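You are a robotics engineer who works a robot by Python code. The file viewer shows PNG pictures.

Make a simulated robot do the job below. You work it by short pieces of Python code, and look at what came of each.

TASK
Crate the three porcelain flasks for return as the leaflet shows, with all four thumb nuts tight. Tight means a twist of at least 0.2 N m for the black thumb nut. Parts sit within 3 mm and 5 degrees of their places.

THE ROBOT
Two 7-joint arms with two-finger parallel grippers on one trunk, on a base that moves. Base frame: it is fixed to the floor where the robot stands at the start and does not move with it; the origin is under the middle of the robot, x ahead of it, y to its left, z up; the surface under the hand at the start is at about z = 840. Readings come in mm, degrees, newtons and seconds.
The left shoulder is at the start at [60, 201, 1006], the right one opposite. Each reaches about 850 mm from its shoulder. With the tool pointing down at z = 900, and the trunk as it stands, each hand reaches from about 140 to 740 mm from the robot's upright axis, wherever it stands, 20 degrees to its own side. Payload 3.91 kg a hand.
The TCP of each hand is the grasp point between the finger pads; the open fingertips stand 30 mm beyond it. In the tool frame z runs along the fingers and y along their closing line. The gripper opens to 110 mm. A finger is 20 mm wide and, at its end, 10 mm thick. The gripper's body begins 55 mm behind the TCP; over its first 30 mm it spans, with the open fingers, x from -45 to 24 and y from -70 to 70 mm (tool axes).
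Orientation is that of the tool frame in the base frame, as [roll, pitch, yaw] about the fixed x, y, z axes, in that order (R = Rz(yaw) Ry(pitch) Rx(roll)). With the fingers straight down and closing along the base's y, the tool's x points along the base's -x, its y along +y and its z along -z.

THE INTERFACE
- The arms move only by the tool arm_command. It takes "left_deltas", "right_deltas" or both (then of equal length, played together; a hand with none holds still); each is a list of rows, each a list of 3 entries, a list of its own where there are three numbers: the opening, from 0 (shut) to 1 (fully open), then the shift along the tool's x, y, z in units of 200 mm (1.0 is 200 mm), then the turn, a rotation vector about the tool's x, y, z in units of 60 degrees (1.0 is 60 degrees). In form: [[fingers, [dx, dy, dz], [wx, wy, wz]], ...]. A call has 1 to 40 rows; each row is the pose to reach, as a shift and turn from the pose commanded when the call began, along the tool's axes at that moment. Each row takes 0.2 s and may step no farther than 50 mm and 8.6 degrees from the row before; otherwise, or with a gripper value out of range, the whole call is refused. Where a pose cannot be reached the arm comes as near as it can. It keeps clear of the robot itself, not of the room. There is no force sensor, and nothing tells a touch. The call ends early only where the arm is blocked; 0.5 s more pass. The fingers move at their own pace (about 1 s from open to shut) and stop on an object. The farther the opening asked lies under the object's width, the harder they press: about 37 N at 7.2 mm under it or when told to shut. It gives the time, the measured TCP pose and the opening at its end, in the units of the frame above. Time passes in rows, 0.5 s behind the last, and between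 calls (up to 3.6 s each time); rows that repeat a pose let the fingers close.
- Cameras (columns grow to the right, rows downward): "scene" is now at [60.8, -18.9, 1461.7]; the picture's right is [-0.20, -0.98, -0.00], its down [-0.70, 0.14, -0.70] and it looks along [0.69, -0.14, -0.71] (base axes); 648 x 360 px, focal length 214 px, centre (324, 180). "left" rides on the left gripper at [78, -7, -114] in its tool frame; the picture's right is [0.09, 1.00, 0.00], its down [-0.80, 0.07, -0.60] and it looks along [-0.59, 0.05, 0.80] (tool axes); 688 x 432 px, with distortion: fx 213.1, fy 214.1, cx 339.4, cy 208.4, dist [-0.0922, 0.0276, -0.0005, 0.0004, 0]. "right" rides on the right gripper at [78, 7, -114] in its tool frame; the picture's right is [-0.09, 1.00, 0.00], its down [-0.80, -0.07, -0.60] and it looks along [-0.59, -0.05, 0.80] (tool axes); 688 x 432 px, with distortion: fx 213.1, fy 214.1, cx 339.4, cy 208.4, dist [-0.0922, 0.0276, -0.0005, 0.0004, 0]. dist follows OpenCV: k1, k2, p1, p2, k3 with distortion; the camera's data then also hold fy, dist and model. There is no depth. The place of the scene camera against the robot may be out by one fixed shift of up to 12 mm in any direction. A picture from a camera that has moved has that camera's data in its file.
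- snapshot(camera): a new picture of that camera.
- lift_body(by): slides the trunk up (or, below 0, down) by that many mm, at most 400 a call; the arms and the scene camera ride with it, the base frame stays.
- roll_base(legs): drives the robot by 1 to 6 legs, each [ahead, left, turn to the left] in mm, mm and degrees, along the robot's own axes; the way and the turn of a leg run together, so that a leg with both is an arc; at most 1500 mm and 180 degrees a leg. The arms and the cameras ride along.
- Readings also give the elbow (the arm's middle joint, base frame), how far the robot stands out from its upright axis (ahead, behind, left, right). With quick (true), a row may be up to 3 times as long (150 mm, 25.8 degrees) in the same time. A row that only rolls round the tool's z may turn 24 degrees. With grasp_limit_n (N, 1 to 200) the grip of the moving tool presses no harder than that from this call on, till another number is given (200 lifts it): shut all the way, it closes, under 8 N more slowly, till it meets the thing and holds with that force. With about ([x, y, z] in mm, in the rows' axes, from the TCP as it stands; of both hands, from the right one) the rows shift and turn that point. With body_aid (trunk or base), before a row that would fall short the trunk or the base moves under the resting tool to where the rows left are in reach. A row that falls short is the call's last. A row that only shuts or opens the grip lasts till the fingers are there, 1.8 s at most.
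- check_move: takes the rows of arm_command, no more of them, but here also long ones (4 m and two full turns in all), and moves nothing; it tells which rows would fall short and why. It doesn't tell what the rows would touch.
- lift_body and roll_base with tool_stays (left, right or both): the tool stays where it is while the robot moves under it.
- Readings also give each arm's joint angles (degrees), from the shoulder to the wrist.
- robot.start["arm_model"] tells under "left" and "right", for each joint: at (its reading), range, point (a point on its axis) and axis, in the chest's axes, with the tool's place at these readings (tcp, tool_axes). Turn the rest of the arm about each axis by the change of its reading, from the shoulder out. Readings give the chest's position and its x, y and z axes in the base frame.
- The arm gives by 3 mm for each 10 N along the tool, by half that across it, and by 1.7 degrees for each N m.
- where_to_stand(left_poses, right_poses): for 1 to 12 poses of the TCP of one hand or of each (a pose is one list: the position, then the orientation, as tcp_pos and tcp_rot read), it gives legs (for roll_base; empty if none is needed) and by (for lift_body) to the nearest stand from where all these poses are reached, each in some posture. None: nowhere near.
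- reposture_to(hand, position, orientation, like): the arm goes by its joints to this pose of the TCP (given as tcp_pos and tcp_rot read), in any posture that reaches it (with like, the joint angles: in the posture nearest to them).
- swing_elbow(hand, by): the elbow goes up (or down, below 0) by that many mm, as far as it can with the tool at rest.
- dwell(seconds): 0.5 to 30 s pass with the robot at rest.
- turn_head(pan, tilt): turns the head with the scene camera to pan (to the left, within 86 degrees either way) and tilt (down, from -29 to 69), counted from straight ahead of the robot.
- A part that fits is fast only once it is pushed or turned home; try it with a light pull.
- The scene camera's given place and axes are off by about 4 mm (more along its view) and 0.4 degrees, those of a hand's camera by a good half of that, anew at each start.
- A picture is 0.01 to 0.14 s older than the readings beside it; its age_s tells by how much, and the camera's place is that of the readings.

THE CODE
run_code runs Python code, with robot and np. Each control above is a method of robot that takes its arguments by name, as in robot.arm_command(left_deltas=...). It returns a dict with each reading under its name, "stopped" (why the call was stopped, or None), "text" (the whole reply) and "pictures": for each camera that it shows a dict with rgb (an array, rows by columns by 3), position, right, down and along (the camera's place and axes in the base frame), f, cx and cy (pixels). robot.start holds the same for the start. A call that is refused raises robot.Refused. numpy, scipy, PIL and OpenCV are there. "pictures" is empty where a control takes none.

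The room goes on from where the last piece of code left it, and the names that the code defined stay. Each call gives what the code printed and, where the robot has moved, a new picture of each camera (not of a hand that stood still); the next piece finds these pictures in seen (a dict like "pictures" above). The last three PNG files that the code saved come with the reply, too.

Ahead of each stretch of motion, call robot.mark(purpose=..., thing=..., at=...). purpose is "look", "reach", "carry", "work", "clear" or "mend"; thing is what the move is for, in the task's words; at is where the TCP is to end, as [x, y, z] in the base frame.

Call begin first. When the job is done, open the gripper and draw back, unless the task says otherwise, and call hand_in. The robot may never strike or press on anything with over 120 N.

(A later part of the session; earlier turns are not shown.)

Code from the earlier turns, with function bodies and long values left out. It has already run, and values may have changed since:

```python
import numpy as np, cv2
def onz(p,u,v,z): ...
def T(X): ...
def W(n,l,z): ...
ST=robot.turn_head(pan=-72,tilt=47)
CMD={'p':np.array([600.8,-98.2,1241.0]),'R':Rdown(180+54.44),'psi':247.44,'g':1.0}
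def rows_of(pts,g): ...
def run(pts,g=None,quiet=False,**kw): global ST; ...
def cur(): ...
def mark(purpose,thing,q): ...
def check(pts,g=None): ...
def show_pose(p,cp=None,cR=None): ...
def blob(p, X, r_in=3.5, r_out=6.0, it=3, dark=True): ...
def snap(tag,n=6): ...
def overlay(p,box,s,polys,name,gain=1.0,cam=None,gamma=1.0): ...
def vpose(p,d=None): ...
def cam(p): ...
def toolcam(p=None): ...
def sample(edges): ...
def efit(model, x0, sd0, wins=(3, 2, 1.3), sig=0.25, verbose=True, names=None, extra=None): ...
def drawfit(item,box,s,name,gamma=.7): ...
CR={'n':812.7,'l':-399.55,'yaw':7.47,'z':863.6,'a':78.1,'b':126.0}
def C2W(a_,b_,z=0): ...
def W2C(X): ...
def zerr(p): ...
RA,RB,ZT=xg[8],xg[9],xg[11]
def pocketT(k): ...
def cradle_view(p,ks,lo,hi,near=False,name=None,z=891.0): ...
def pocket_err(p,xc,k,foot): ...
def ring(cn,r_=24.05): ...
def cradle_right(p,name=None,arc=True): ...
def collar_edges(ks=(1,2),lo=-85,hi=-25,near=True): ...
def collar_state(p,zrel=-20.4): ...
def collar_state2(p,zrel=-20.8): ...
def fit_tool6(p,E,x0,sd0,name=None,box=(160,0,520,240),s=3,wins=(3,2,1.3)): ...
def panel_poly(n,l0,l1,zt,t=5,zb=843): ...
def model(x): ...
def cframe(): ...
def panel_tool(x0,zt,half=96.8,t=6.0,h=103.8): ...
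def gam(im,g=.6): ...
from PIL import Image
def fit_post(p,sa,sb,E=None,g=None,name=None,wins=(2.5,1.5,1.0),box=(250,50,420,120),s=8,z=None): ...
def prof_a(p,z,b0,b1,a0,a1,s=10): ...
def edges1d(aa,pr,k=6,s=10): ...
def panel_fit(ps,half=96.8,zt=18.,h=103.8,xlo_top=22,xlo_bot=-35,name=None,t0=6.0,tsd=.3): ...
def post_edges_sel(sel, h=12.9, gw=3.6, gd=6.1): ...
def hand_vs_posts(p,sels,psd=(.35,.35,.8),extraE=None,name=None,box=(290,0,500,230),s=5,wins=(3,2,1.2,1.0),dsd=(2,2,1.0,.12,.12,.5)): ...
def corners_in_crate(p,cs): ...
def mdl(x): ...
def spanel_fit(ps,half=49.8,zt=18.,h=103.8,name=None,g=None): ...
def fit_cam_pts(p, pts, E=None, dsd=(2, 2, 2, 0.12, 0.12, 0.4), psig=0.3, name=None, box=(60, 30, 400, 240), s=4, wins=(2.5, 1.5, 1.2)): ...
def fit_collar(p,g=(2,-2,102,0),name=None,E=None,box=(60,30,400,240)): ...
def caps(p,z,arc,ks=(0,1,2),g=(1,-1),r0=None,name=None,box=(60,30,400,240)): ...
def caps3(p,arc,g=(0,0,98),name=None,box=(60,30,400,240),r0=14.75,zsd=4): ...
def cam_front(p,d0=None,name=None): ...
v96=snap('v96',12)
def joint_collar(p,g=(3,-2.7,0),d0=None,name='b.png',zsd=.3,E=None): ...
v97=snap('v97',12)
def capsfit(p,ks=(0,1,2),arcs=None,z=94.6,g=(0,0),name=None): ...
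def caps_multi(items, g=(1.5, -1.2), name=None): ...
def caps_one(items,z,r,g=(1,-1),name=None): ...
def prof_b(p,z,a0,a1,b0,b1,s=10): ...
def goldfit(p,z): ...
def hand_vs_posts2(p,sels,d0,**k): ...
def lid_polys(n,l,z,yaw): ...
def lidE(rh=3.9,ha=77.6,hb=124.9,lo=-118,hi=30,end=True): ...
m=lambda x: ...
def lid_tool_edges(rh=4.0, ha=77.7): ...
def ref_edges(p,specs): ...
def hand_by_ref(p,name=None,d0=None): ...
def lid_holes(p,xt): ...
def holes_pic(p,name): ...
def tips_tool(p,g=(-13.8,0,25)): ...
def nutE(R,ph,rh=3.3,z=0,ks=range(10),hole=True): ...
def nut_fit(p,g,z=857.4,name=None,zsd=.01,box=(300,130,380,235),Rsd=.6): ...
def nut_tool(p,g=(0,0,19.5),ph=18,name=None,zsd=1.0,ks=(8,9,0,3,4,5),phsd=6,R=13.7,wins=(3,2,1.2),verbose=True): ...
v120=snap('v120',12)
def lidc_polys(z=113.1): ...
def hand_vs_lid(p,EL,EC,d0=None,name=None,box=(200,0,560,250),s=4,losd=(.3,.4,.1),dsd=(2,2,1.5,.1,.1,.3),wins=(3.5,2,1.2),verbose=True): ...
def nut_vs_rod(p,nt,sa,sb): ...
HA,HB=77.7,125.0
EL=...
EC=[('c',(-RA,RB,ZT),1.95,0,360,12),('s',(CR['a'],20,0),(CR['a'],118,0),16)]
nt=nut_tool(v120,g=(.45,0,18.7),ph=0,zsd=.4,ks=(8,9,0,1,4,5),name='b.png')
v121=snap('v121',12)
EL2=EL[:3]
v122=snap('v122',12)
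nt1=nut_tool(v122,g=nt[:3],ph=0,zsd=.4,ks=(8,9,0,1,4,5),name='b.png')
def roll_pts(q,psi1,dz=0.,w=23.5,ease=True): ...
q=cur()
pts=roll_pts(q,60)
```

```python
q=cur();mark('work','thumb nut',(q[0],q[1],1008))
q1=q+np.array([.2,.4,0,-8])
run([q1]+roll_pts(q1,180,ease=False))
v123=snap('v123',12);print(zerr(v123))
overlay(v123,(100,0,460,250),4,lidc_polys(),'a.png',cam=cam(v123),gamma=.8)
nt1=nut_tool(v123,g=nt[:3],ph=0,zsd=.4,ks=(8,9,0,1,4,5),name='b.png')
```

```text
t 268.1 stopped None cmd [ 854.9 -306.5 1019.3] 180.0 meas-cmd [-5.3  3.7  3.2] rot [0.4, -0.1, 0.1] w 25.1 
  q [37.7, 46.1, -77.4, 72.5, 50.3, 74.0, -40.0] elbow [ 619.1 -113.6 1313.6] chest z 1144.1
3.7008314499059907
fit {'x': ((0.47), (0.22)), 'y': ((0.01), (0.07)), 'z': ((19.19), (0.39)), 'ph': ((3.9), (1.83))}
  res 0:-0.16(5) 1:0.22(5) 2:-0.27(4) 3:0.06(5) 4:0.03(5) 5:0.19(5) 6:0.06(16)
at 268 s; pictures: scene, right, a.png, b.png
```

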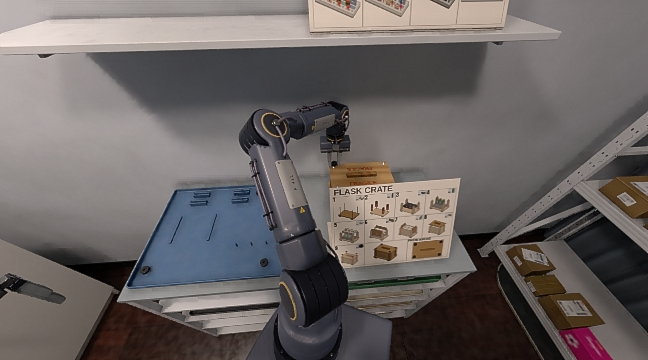

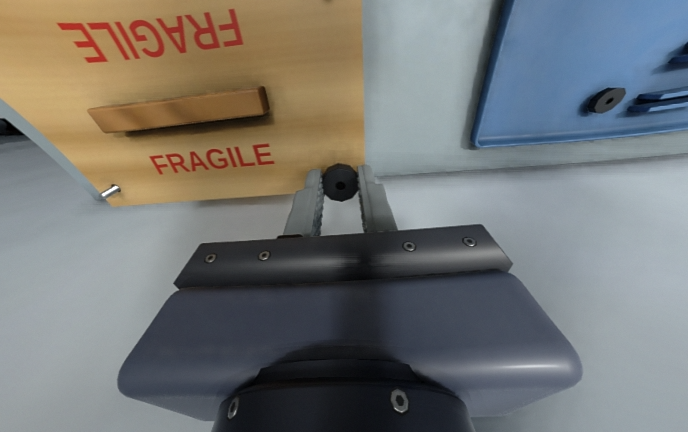

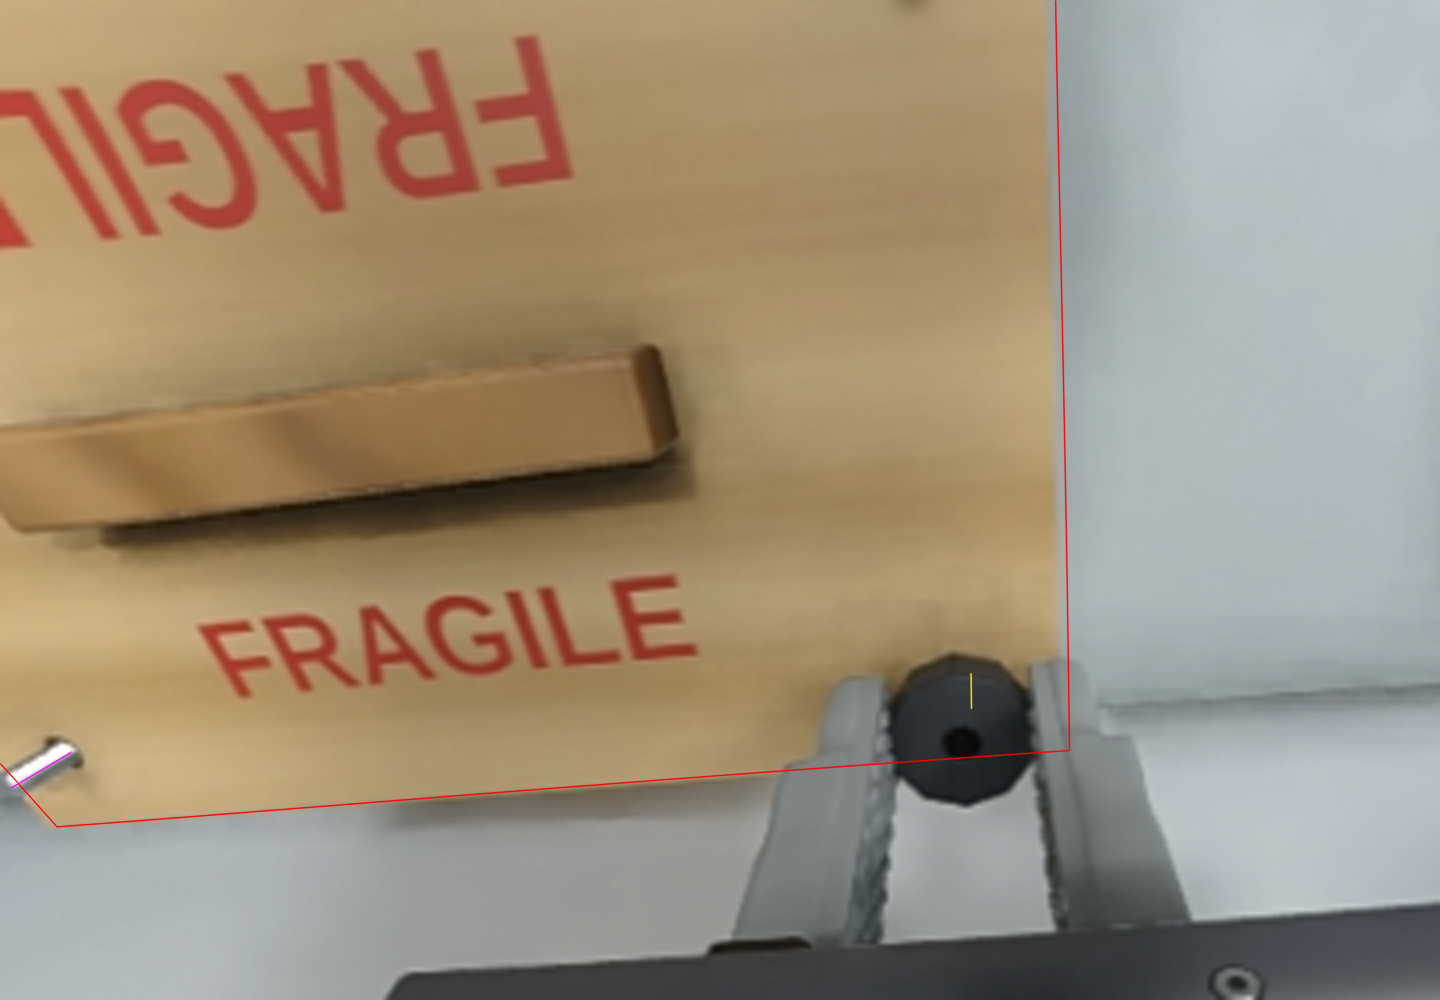

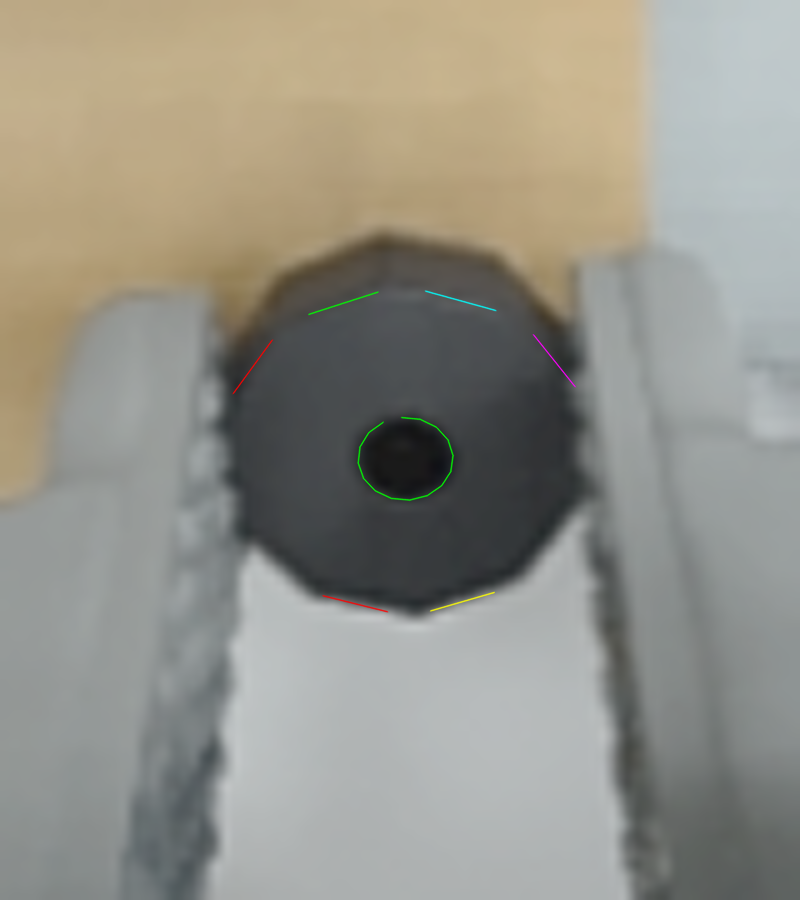

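```python
ELb=[('s',(-30,HB,0),(55,HB,0),30),('s',(HA,-120,0),(HA,70,0),40),('s',(-25,-HB,0),(45,-HB,0),20)]
ECb=[('c',(RA,-RB,ZT),1.95,0,360,10)]
lo=hand_vs_lid(v123,ELb,None,name='a.png',box=(0,0,460,250),s=3,d0=np.r_[W(-.5,2,-.5),0,0,0],wins=(4,2,1.2),losd=(.05,.05,.03))
nut_vs_rod(v123,nt,1,1)
```

```text
fit {'dx': ((-1.21), (0.25)), 'dy': ((2.15), (0.11)), 'dz': ((0.08), (0.33)), 'rx': ((0.01), (0.08)), 'ry': ((0.03), (0.09)), 'rz': ((0.32), (0.06)), 'la': ((-0.6), (0.05)), 'lb': ((0.0), (0.05)), 'lyaw': ((-0.0), (0.03))}
  res 0:0.03(30) 1:-0.01(39) 2:-0.02(16)
nut bottom - rod tip (a,b,z) [0.2, -0.24, -3.74] tcp-cmd [-5.7  5.1  3.8]
at 268 s; pictures: a.png
```

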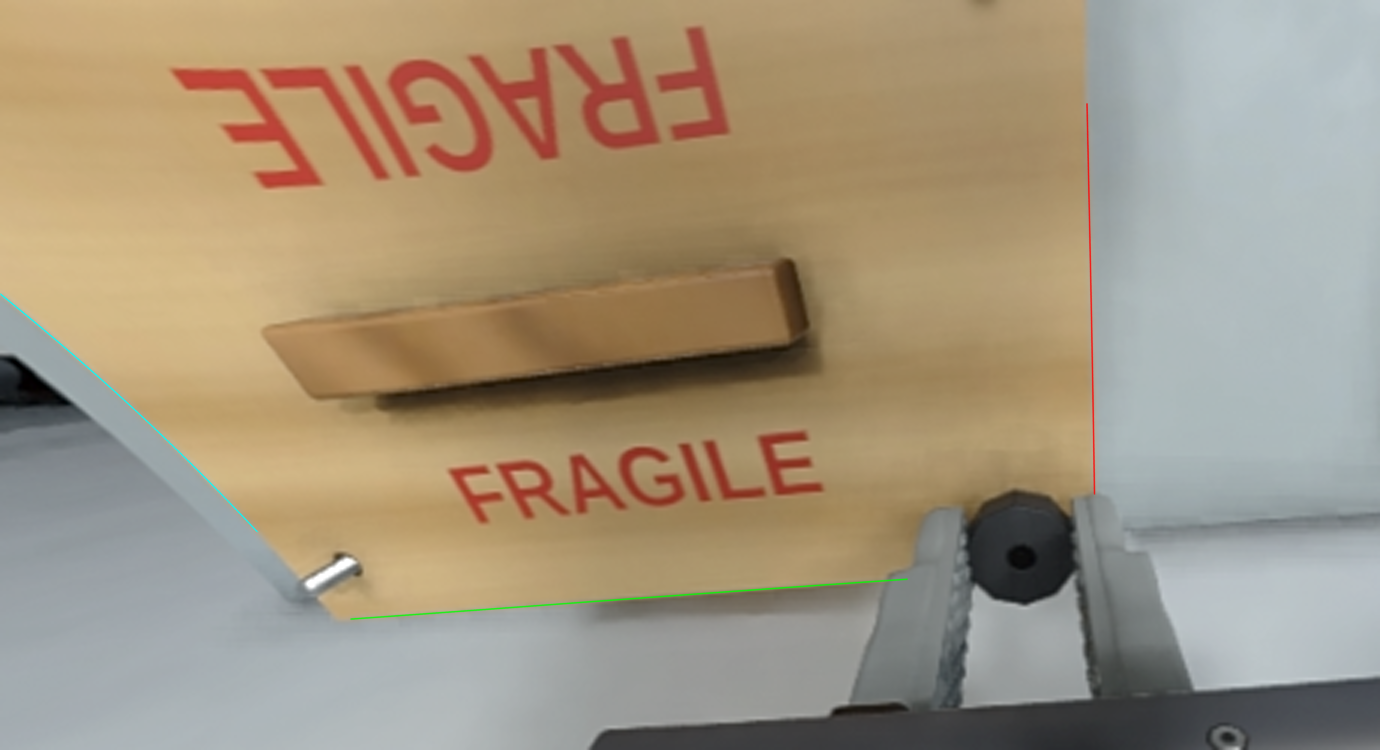

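```python
q=cur()
try:
    run(roll_pts(q,62,dz=-3.0,ease=False))
except robot.Refused as e:
    print('refused:',e)
    q1=q+np.array([0,0,-3,-8]);run([q1]+roll_pts(q1,62,ease=False))
v124=snap('v124',12);print(zerr(v124))
overlay(v124,(160,0,560,250),3,lidc_polys(),'a.png',cam=cam(v124),gamma=.8)
nt1=nut_tool(v124,g=nt[:3],ph=0,zsd=.4,ks=(8,9,0,1,4,5),name='b.png')
```

```text
t 269.7 stopped None cmd [ 854.9 -306.5 1016.3] 62.0 meas-cmd [-4.9  2.2  4. ] rot [-0.2, 0.2, 0.0] w 25.1 
  q [36.6, 56.2, -92.4, 73.0, 65.8, 82.6, 71.9] elbow [ 629.9  -79.5 1263.8] chest z 1145.3
4.001099743900113
fit {'x': ((2.28), (0.26)), 'y': ((-0.16), (0.07)), 'z': ((16.3), (0.45)), 'ph': ((-0.64), (1.38))}
  res 0:-0.06(5) 1:0.04(5) 2:0.16(5) 3:1.20(3) 4:0.08(5) 5:0.04(5) 6:0.08(15)
at 270 s; pictures: scene, right, a.png, b.png
```

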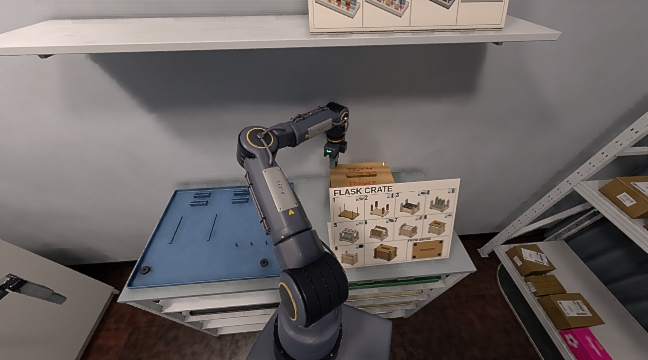

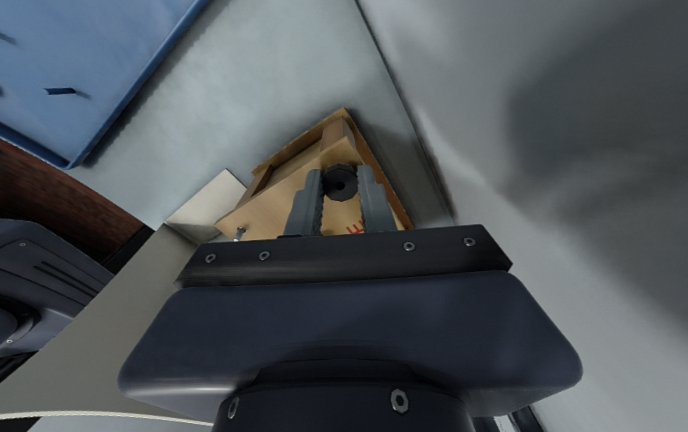

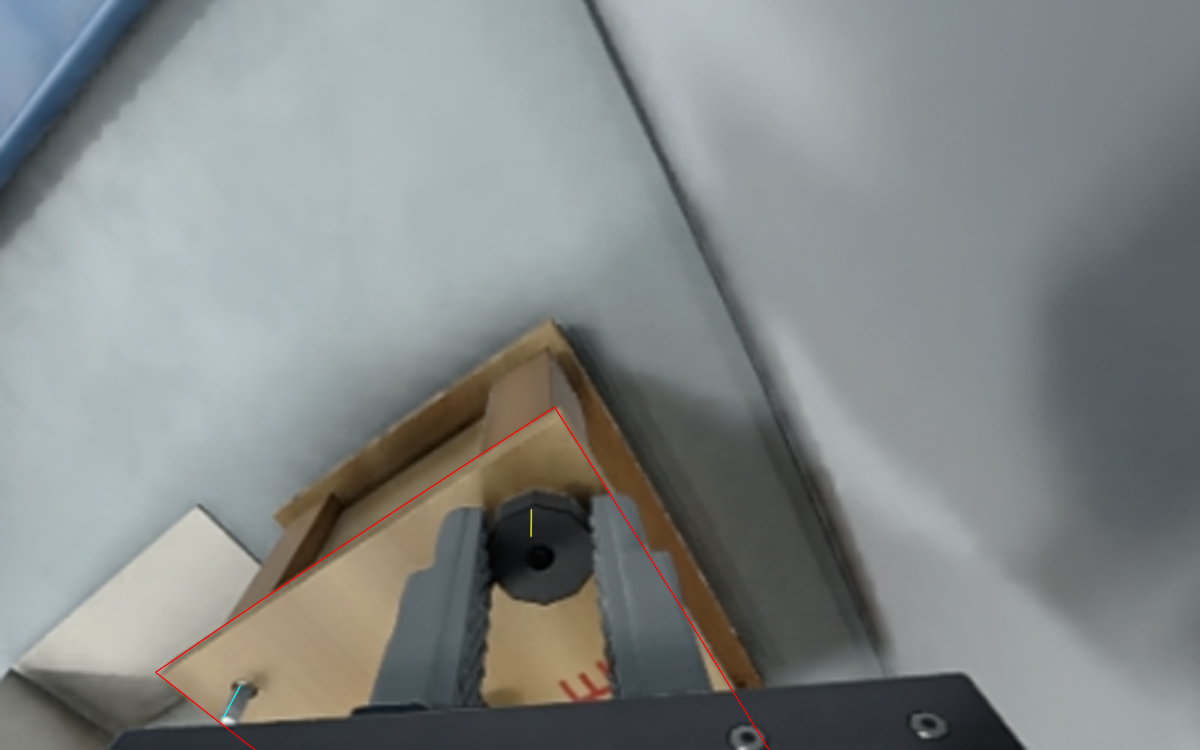

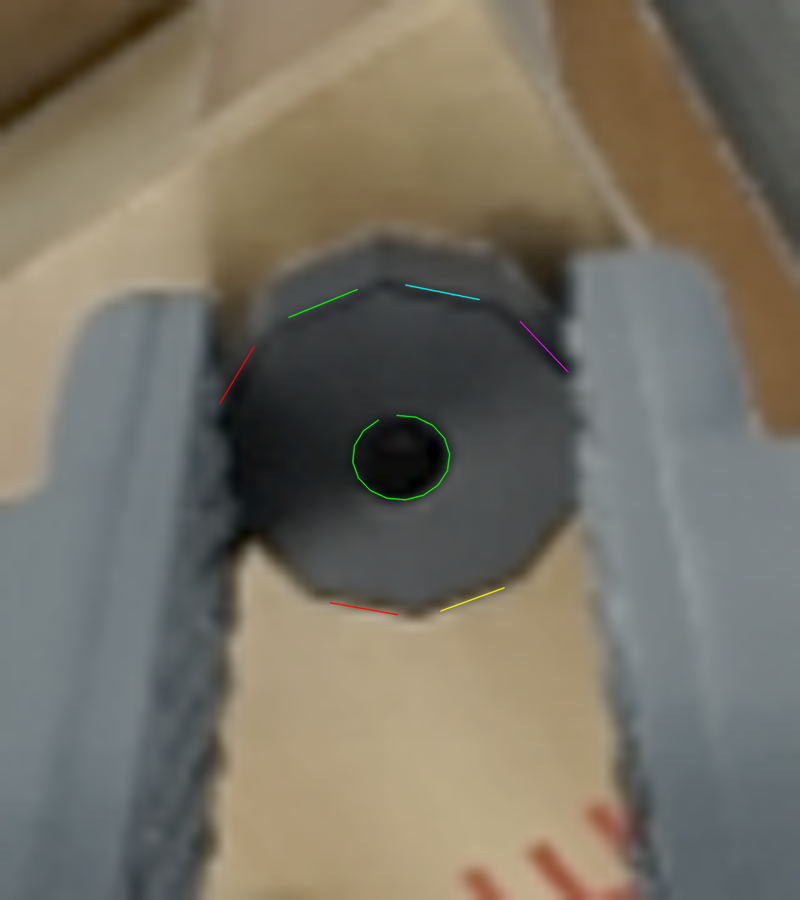

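```python
ELc=[('s',(-72,HB,0),(72,HB,0),40),('s',(HA,20,0),(HA,75,0),10),('s',(-HA,105,0),(-HA,122,0),6)]
ECc=[('s',(-72,CR['b'],0),(72,CR['b'],0),30),('s',(CR['a'],-100,0),(CR['a'],115,0),30)]
lo=hand_vs_lid(v124,ELc,ECc,name='a.png',box=(160,0,560,250),s=3,d0=np.r_[W(-.5,2,-.5),0,0,0],wins=(3,2,1.2),losd=(.3,.3,.1))
nut_vs_rod(v124,nt,1,1)
q=cur();run([q],g=.33)
v125=snap('v125',12);print(zerr(v125))
Image.fromarray(np.hstack([overlay(p,(300,140,380,230),8,[],None,gamma=.6) for p in(v124,v125)])).save('b.png')
```

```text
fit {'dx': ((-1.58), (0.27)), 'dy': ((2.88), (0.26)), 'dz': ((-1.62), (0.31)), 'rx': ((0.01), (0.09)), 'ry': ((-0.05), (0.1)), 'rz': ((0.42), (0.06)), 'la': ((-0.29), (0.25)), 'lb': ((0.11), (0.18)), 'lyaw': ((-0.03), (0.07))}
  res 0:-0.02(40) 1:-0.08(9) 2:0.02(6) 3:0.01(30) 4:0.01(30)
nut bottom - rod tip (a,b,z) [-1.17, -0.69, -8.14] tcp-cmd [-7.   4.5  2.4]
t 270.5 stopped None cmd [ 854.9 -306.5 1016.3] 62.0 meas-cmd [-5.1  2.4  3.2] rot [-0.2, 0.2, 0.1] w 36.0 
  q [36.7, 56.1, -92.3, 72.8, 65.7, 82.7, 71.9] elbow [ 633.2  -80.1 1265. ] chest z 1145.3
3.5275879011736606
at 271 s; pictures: scene, right, a.png, b.png
```

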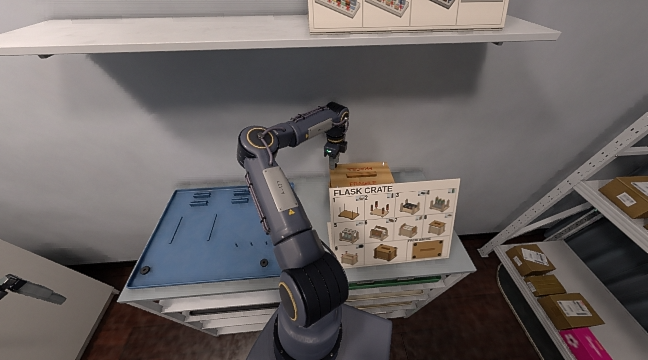

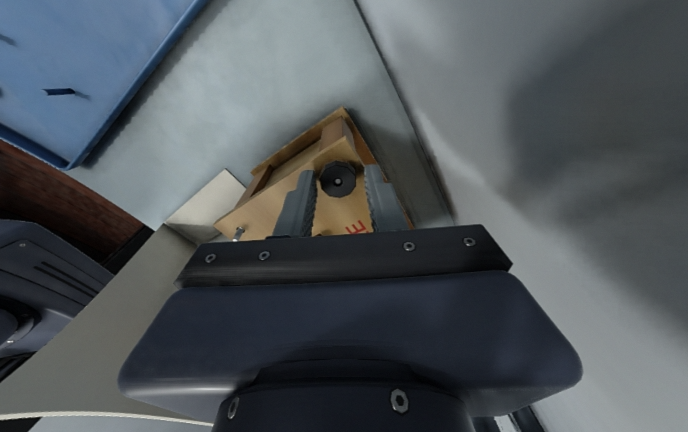

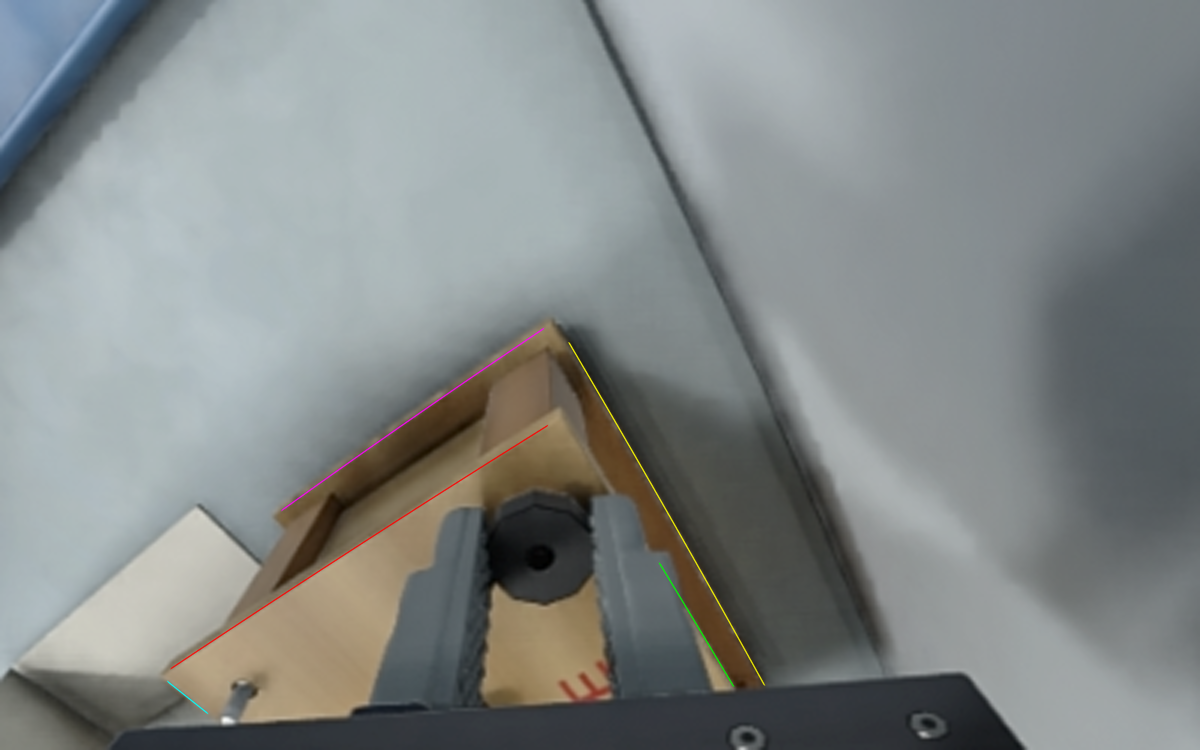

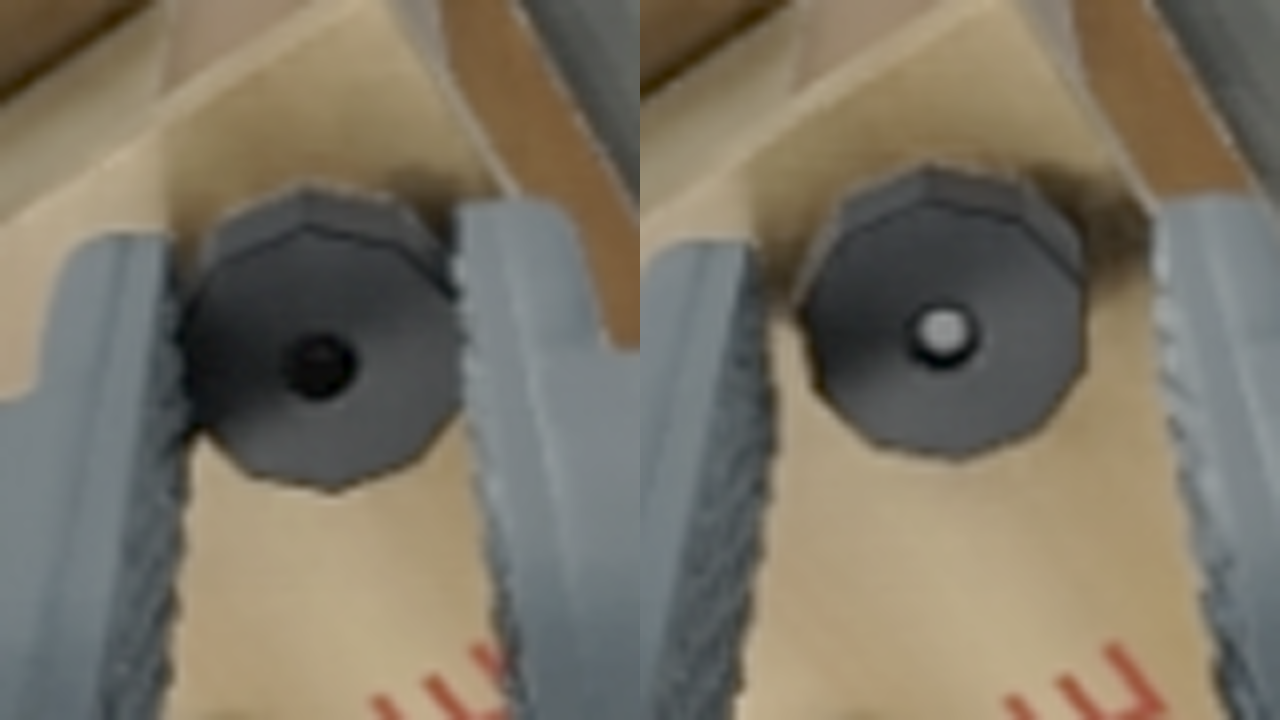

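```python
def nut_free(p,g,ph=0,name='b.png',zsd=3,xsd=2):
    c=toolcam(p)
    def m(x):
        E=nutE(13.65,x[3],ks=(2,3,4,5,6,7),hole=False)+nutE(13.65,x[3],z=x[4],ks=(8,9,0,1),hole=False)
        X,Tn,ID=sample(E);return [(c,X+x[:3],Tn,ID)]
    x=efit(m,np.r_[g,ph,8],[xsd,2,zsd,10,1],names='x y z ph h'.split(),wins=(3,2,1.2))
    if name: drawfit(m(x)[0],(300,140,380,230),10,name,gamma=.6)
    return x
x=nut_free(v125,(0,-1.5,26))
c=toolcam(v125);g=v125['f32'].mean(2);q_,_=blob(c|{'rgb':v125['rgb']},np.array([0,-1.5,26.]),r_out=3.2,dark=False,it=4);print('tip pixel',q_,[np.round(onz(c,*q_,z),2) for z in(24,26,28)])
lo=hand_vs_lid(v125,ELc,ECc,name=None,d0=v124['d'],wins=(3,2,1.2),losd=(.3,.3,.1))
p_,R_=vpose(v125);print('rod tip in tool',np.round(R_.T@(C2W(RA,RB,ZT)-p_),2),'tcp',W2C(p_),T(p_-CMD['p']))
```

```text
fit {'x': ((2.13), (0.45)), 'y': ((-1.57), (0.07)), 'z': ((21.59), (0.66)), 'ph': ((-0.11), (1.18)), 'h': ((7.68), (0.42))}
  res 0:-0.07(5) 1:-0.17(5) 2:0.00(5) 3:0.06(5) 4:0.06(5) 5:0.07(5) 6:-0.38(1) 7:-0.00(5) 8:-0.11(5) 9:0.76(5)
tip pixel [337.5 180.8] [array([ 1.8, -1.7, 24. ]), array([ 0.7, -1.9, 26. ]), array([-0.4, -2. , 28. ])]
fit {'dx': ((0.58), (0.77)), 'dy': ((2.52), (0.31)), 'dz': ((0.05), (0.8)), 'rx': ((0.02), (0.09)), 'ry': ((0.49), (0.31)), 'rz': ((0.17), (0.06)), 'la': ((-1.96), (0.74)), 'lb': ((0.01), (0.22)), 'lyaw': ((0.06), (0.09))}
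  res 0:-0.03(40) 1:0.12(4) 2:-0.01(6) 3:0.01(30) 4:0.01(29)
rod tip in tool [ 0.1 -1.3 26.6] tcp [ 59.3 104.7 154.8] [-4.6  4.4  3.6]
at 271 s; pictures: b.png
```

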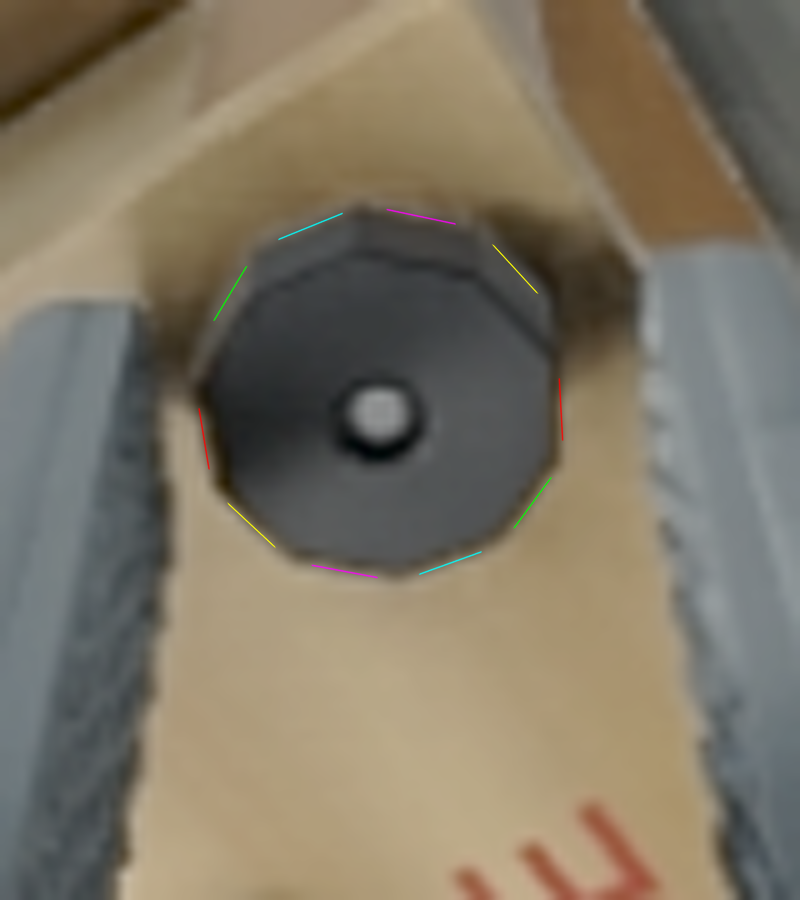

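```python
def stroke(xy,z0,z1,psi0,psi1,open_first=True,gopen=.33,glim=20,quiet=False):
    q=cur();pts=[];gs=[]
    if open_first: pts+=[q];gs+=[gopen]
    rw=roll_pts(q,psi0,dz=z0-q[2]);
    pts+=rw;gs+=[gopen]*len(rw)
    top=np.array([xy[0],xy[1],z0,psi0])
    if np.abs(top-rw[-1]).max()>1e-6:
        # the small sideways correction goes with the last, short row
        pts[-1]=np.r_[rw[-1][:3],psi0-6*np.sign(psi0-q[3])];pts+=[top];gs+=[gopen]
    pts+=[top];gs+=[0.]
    st=roll_pts(top,psi1,dz=z1-z0);pts+=st;gs+=[0.]*len(st)
    run(pts,g=gs,grasp_limit_n=glim,quiet=quiet)
stroke((853.9,-305.8),1011.5,1009.5,278,62,open_first=False)
v126=snap('v126',12);print(zerr(v126))
Image.fromarray(np.hstack([overlay(p,(300,140,380,230),8,[],None,gamma=.6) for p in(v125,v126)])).save('b.png')
```

```text
t 276.4 stopped None cmd [ 853.9 -305.8 1009.5] 62.0 meas-cmd [-4.4  3.5  5.1] rot [-0.1, 0.2, -0.1] w 24.0 
  q [36.6, 56.7, -92.3, 73.1, 66.1, 82.4, 71.9] elbow [ 633.6  -80.6 1264. ] chest z 1144.1
5.190735165550336
at 276 s; pictures: scene, right, b.png
```

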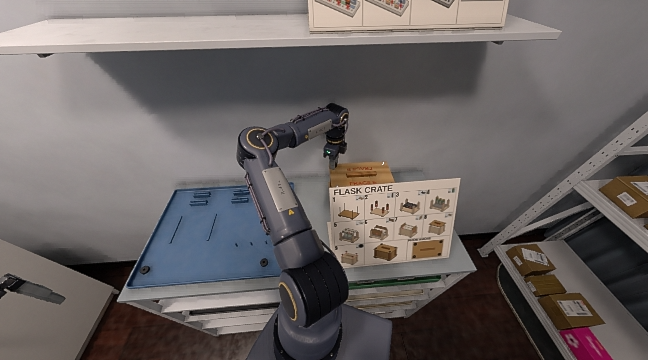

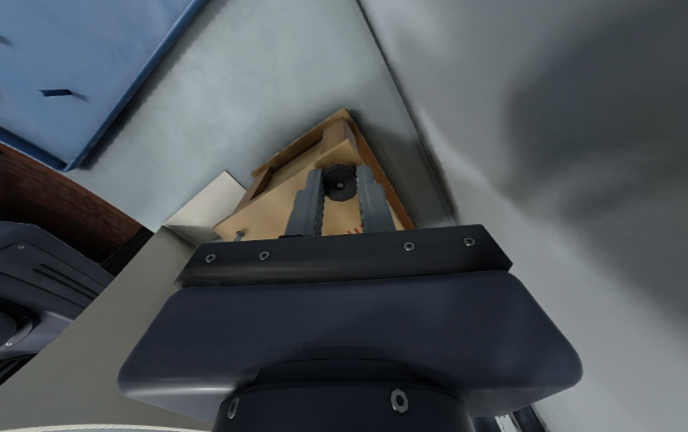

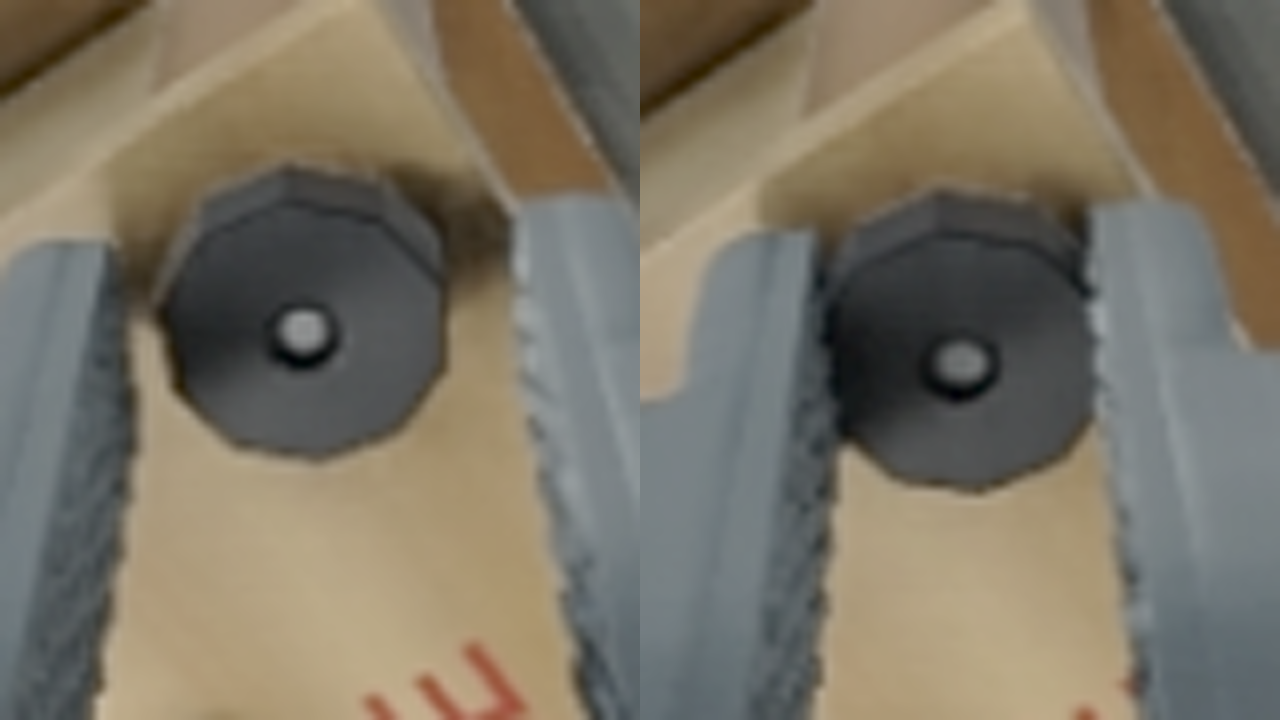

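```python
Image.fromarray(np.vstack([overlay(v96,(590,115,688,170),12,[],None,gamma=.55),overlay(v97,(590,115,688,170),12,[],None,gamma=.55)])).save('a.png')
print(T(cam(v96)['position']))
def tip_vs_nut(p,g,name=None,ph=0):
    c=toolcam(p)
    def m(x):
        E=nutE(13.65,x[3],ks=(3,4,5,6),hole=False)+nutE(13.65,x[3],z=7.8,ks=(9,0),hole=False)+[('c',(0,0,x[4]),1.95,0,360,16)]
        X,Tn,ID=sample(E);return [(c,X+x[:3],Tn,ID)]
    x=efit(m,np.r_[g,ph,1],[2,2,.3,10,3],names='x y z ph tip_below_top'.split(),wins=(2.5,1.5,1.0))
    if name: return x,drawfit(m(x)[0],(310,150,370,215),11,None,gamma=.6)
x1,i1=tip_vs_nut(v125,(.5,-1.6,24.5),name=1);x2,i2=tip_vs_nut(v126,(0,0,19.5),name=1)
Image.fromarray(np.hstack([i1,i2])).save('b.png')
lo=hand_vs_lid(v126,ELc[:1],ECc,name=None,d0=v125['d']*[0,1,0,0,0,1],wins=(3,2,1.2),losd=(.1,.1,.05),dsd=(1,1,1,.1,.1,.3))
p_,R_=vpose(v126);print('rod tip in tool',np.round(R_.T@(C2W(RA,RB,ZT)-p_),2),'tcp',W2C(p_),T(p_-CMD['p']))
```

```text
[ 716.1 -374.  1108.7]
fit {'x': ((1.47), (0.23)), 'y': ((-1.75), (0.06)), 'z': ((22.66), (0.4)), 'ph': ((-0.44), (1.34)), 'tip_below_top': ((1.76), (0.16))}
  res 0:0.03(5) 1:0.09(5) 2:0.07(5) 3:0.04(5) 4:0.13(5) 5:0.12(5) 6:-0.02(16)
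fit {'x': ((1.3), (0.23)), 'y': ((-0.1), (0.06)), 'z': ((17.5), (0.38)), 'ph': ((-3.85), (1.39)), 'tip_below_top': ((1.11), (0.16))}
  res 0:0.03(4) 1:0.03(5) 2:0.09(5) 3:0.03(5) 4:0.03(5) 5:0.10(5) 6:-0.05(16)
fit {'dx': ((-0.81), (0.41)), 'dy': ((2.24), (0.29)), 'dz': ((-0.1), (0.87)), 'rx': ((-0.04), (0.07)), 'ry': ((0.09), (0.14)), 'rz': ((0.3), (0.05)), 'la': ((-0.6), (0.1)), 'lb': ((-0.02), (0.1)), 'lyaw': ((-0.03), (0.05))}
  res 0:0.02(40) 1:-0.01(30) 2:-0.02(30)
rod tip in tool [ 0.3  1.2 21.2] tcp [ 56.8 105.7 149.5] [-6.   4.7  5.1]
at 276 s; pictures: a.png, b.png
```

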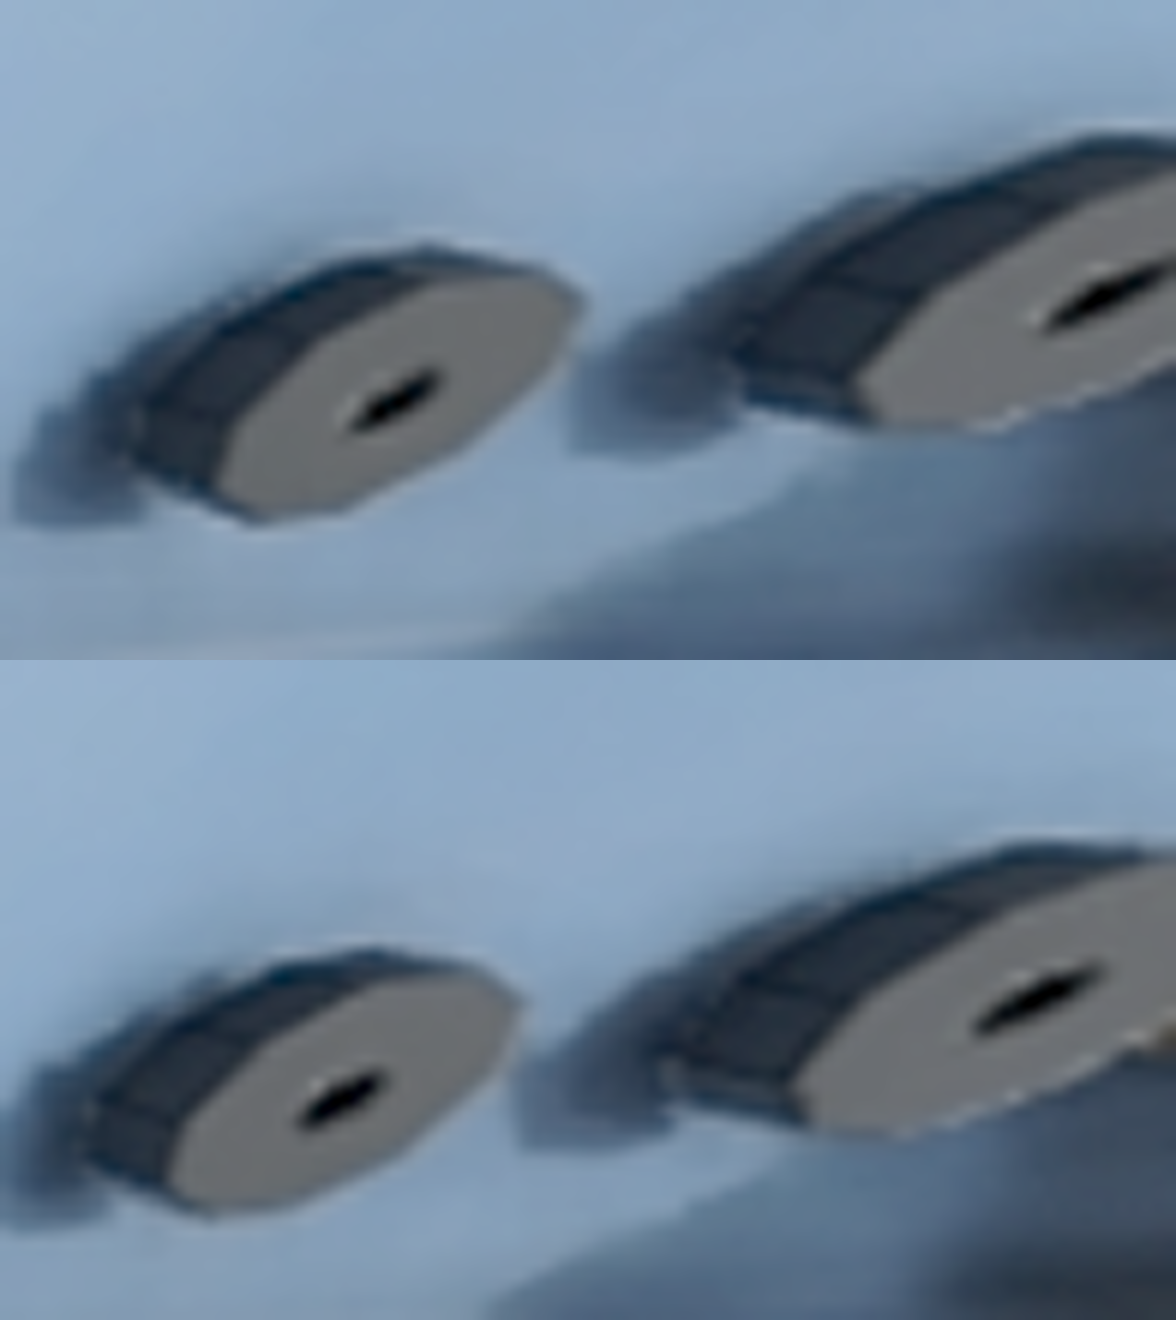

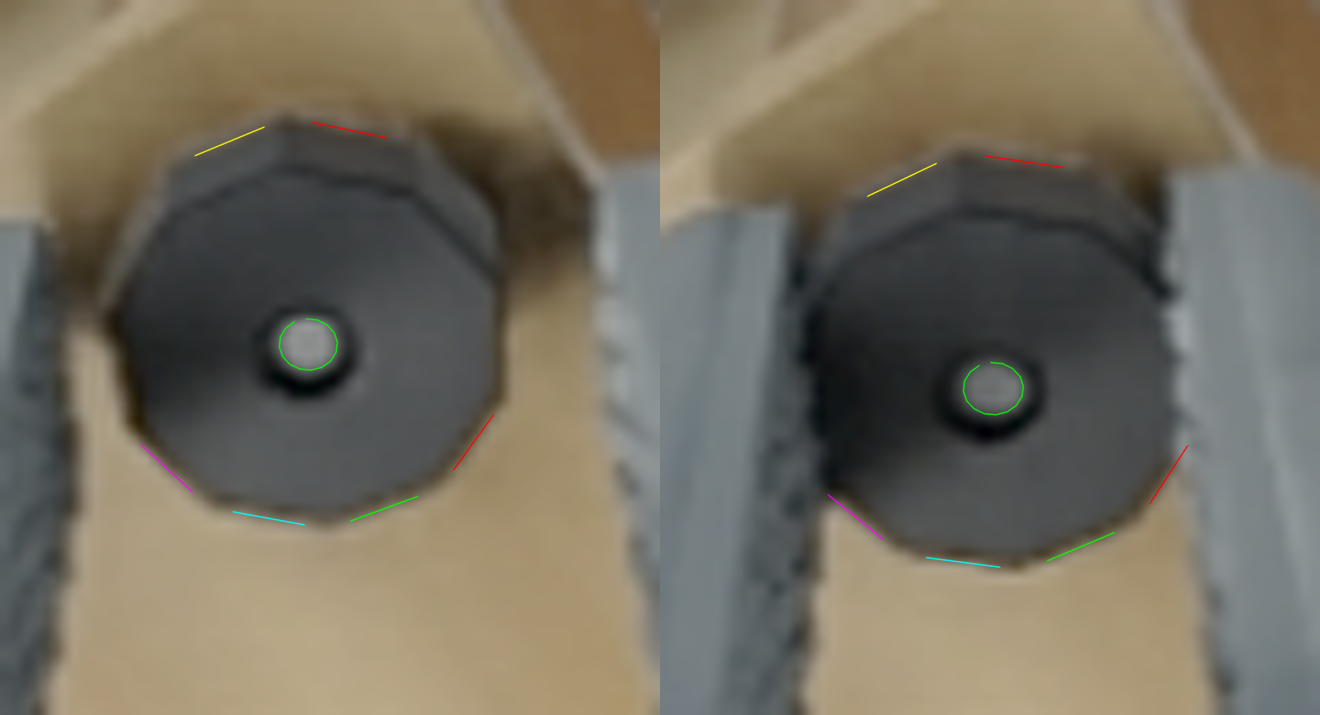

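```python
XY=(854.2,-306.0);ims=[]
for k,z in enumerate([1010.3,1009.7]):
    stroke(XY,z,z-.6,278,62)
    p=snap('v127_%d'%k,10);print('zerr',round(zerr(p),1))
    x,im=tip_vs_nut(p,(0,0,19.5),name=1);ims.append(im)
    if ST['right_gripper_width']>26.5 or abs(x[3])>8: break
Image.fromarray(np.hstack(ims)).save('b.png')
```

```text
t 283.3 stopped None cmd [ 854.2 -306.  1009.7] 62.0 meas-cmd [-4.5  3.6  2.7] rot [-0.1, 0.4, -0.1] w 24.0 
  q [36.5, 56.8, -92.4, 73.0, 66.0, 82.4, 72.2] elbow [ 635.2  -79.2 1264. ] chest z 1144.1
zerr 3.2
fit {'x': ((1.18), (0.23)), 'y': ((-0.06), (0.05)), 'z': ((17.16), (0.38)), 'ph': ((2.86), (1.37)), 'tip_below_top': ((0.48), (0.15))}
  res 0:0.09(5) 1:0.09(5) 2:0.05(5) 3:0.01(5) 4:0.07(5) 5:0.05(5) 6:-0.01(16)
t 289.9 stopped None cmd [ 854.2 -306.  1009.1] 62.0 meas-cmd [-3.8  1.6  4.4] rot [0.0, 0.2, -0.3] w 24.9 
  q [36.7, 57.0, -92.5, 73.1, 66.5, 82.5, 72.0] elbow [ 632.7  -79.2 1258.2] chest z 1144.4
zerr 4.7
fit {'x': ((1.66), (0.23)), 'y': ((-0.05), (0.06)), 'z': ((16.89), (0.39)), 'ph': ((4.36), (1.4)), 'tip_below_top': ((-0.05), (0.15))}
  res 0:0.11(5) 1:0.09(5) 2:0.13(5) 3:-0.03(5) 4:0.20(5) 5:0.02(5) 6:0.02(16)
at 290 s; pictures: scene, b.png
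```

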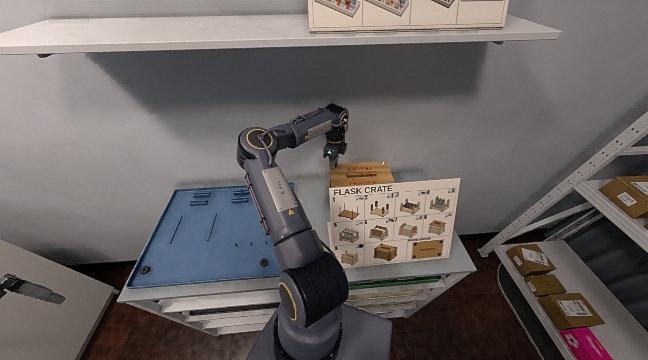

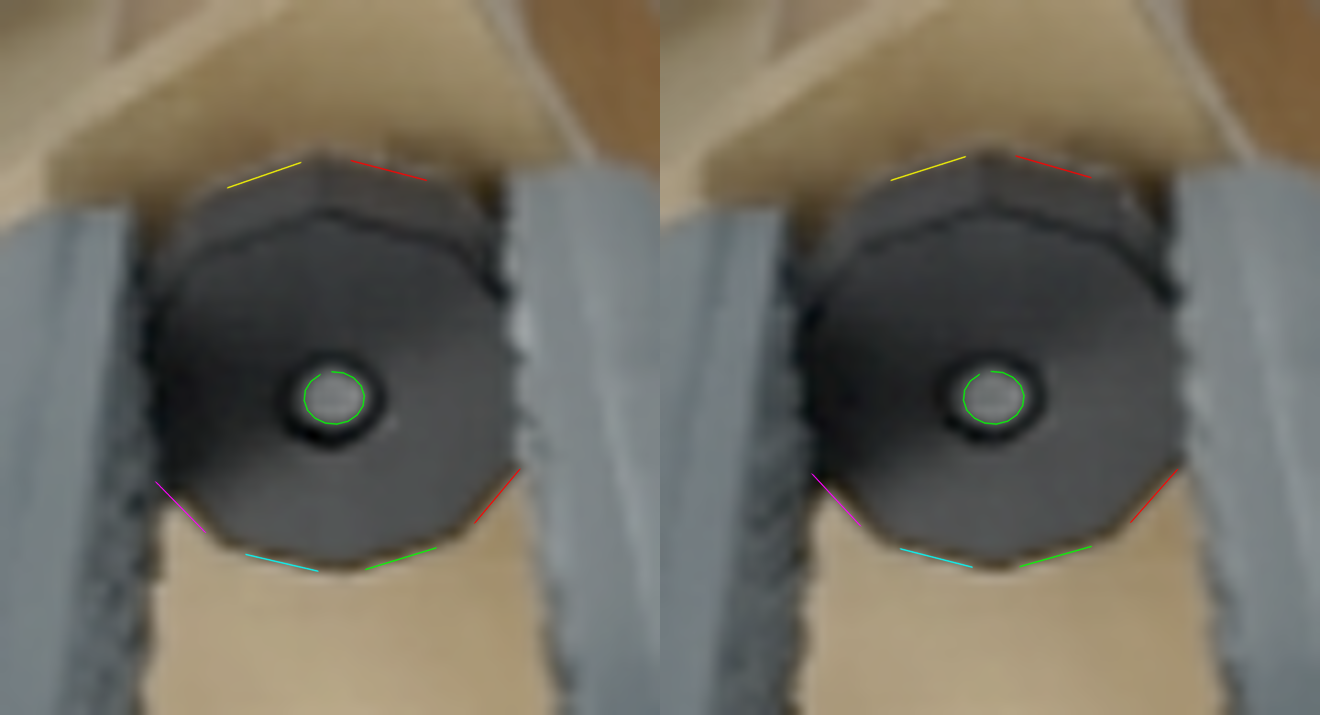

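```python
stroke(XY,1009.4,1008.8,278,62)
p=snap('v128',10);print('zerr',round(zerr(p),1));show_pose(p)
x,im=tip_vs_nut(p,(0,0,19.5),name=1,ph=3);Image.fromarray(np.hstack([ims[-1],im])).save('b.png');ims.append(im)
```

```text
t 296.4 stopped None cmd [ 854.2 -306.  1008.8] 62.0 meas-cmd [-3.8  1.7  4.8] rot [-0.1, 0.3, 0.2] w 25.1 
  q [36.8, 57.5, -92.9, 73.1, 67.1, 82.9, 71.5] elbow [ 635.   -81.1 1256.1] chest z 1145.0
zerr 4.1
cam-derived tcp-cmd [-4.5  2.2  3.5] rotvec(n,l,z) [-0.39, 0.18, 0.12]
fit {'x': ((1.43), (0.23)), 'y': ((-0.06), (0.06)), 'z': ((17.82), (0.38)), 'ph': ((4.97), (1.3)), 'tip_below_top': ((-0.67), (0.16))}
  res 0:0.09(5) 1:0.05(5) 2:0.05(5) 3:0.04(5) 4:0.19(5) 5:-0.02(5) 6:-0.03(16)
at 296 s; pictures: scene, b.png
```

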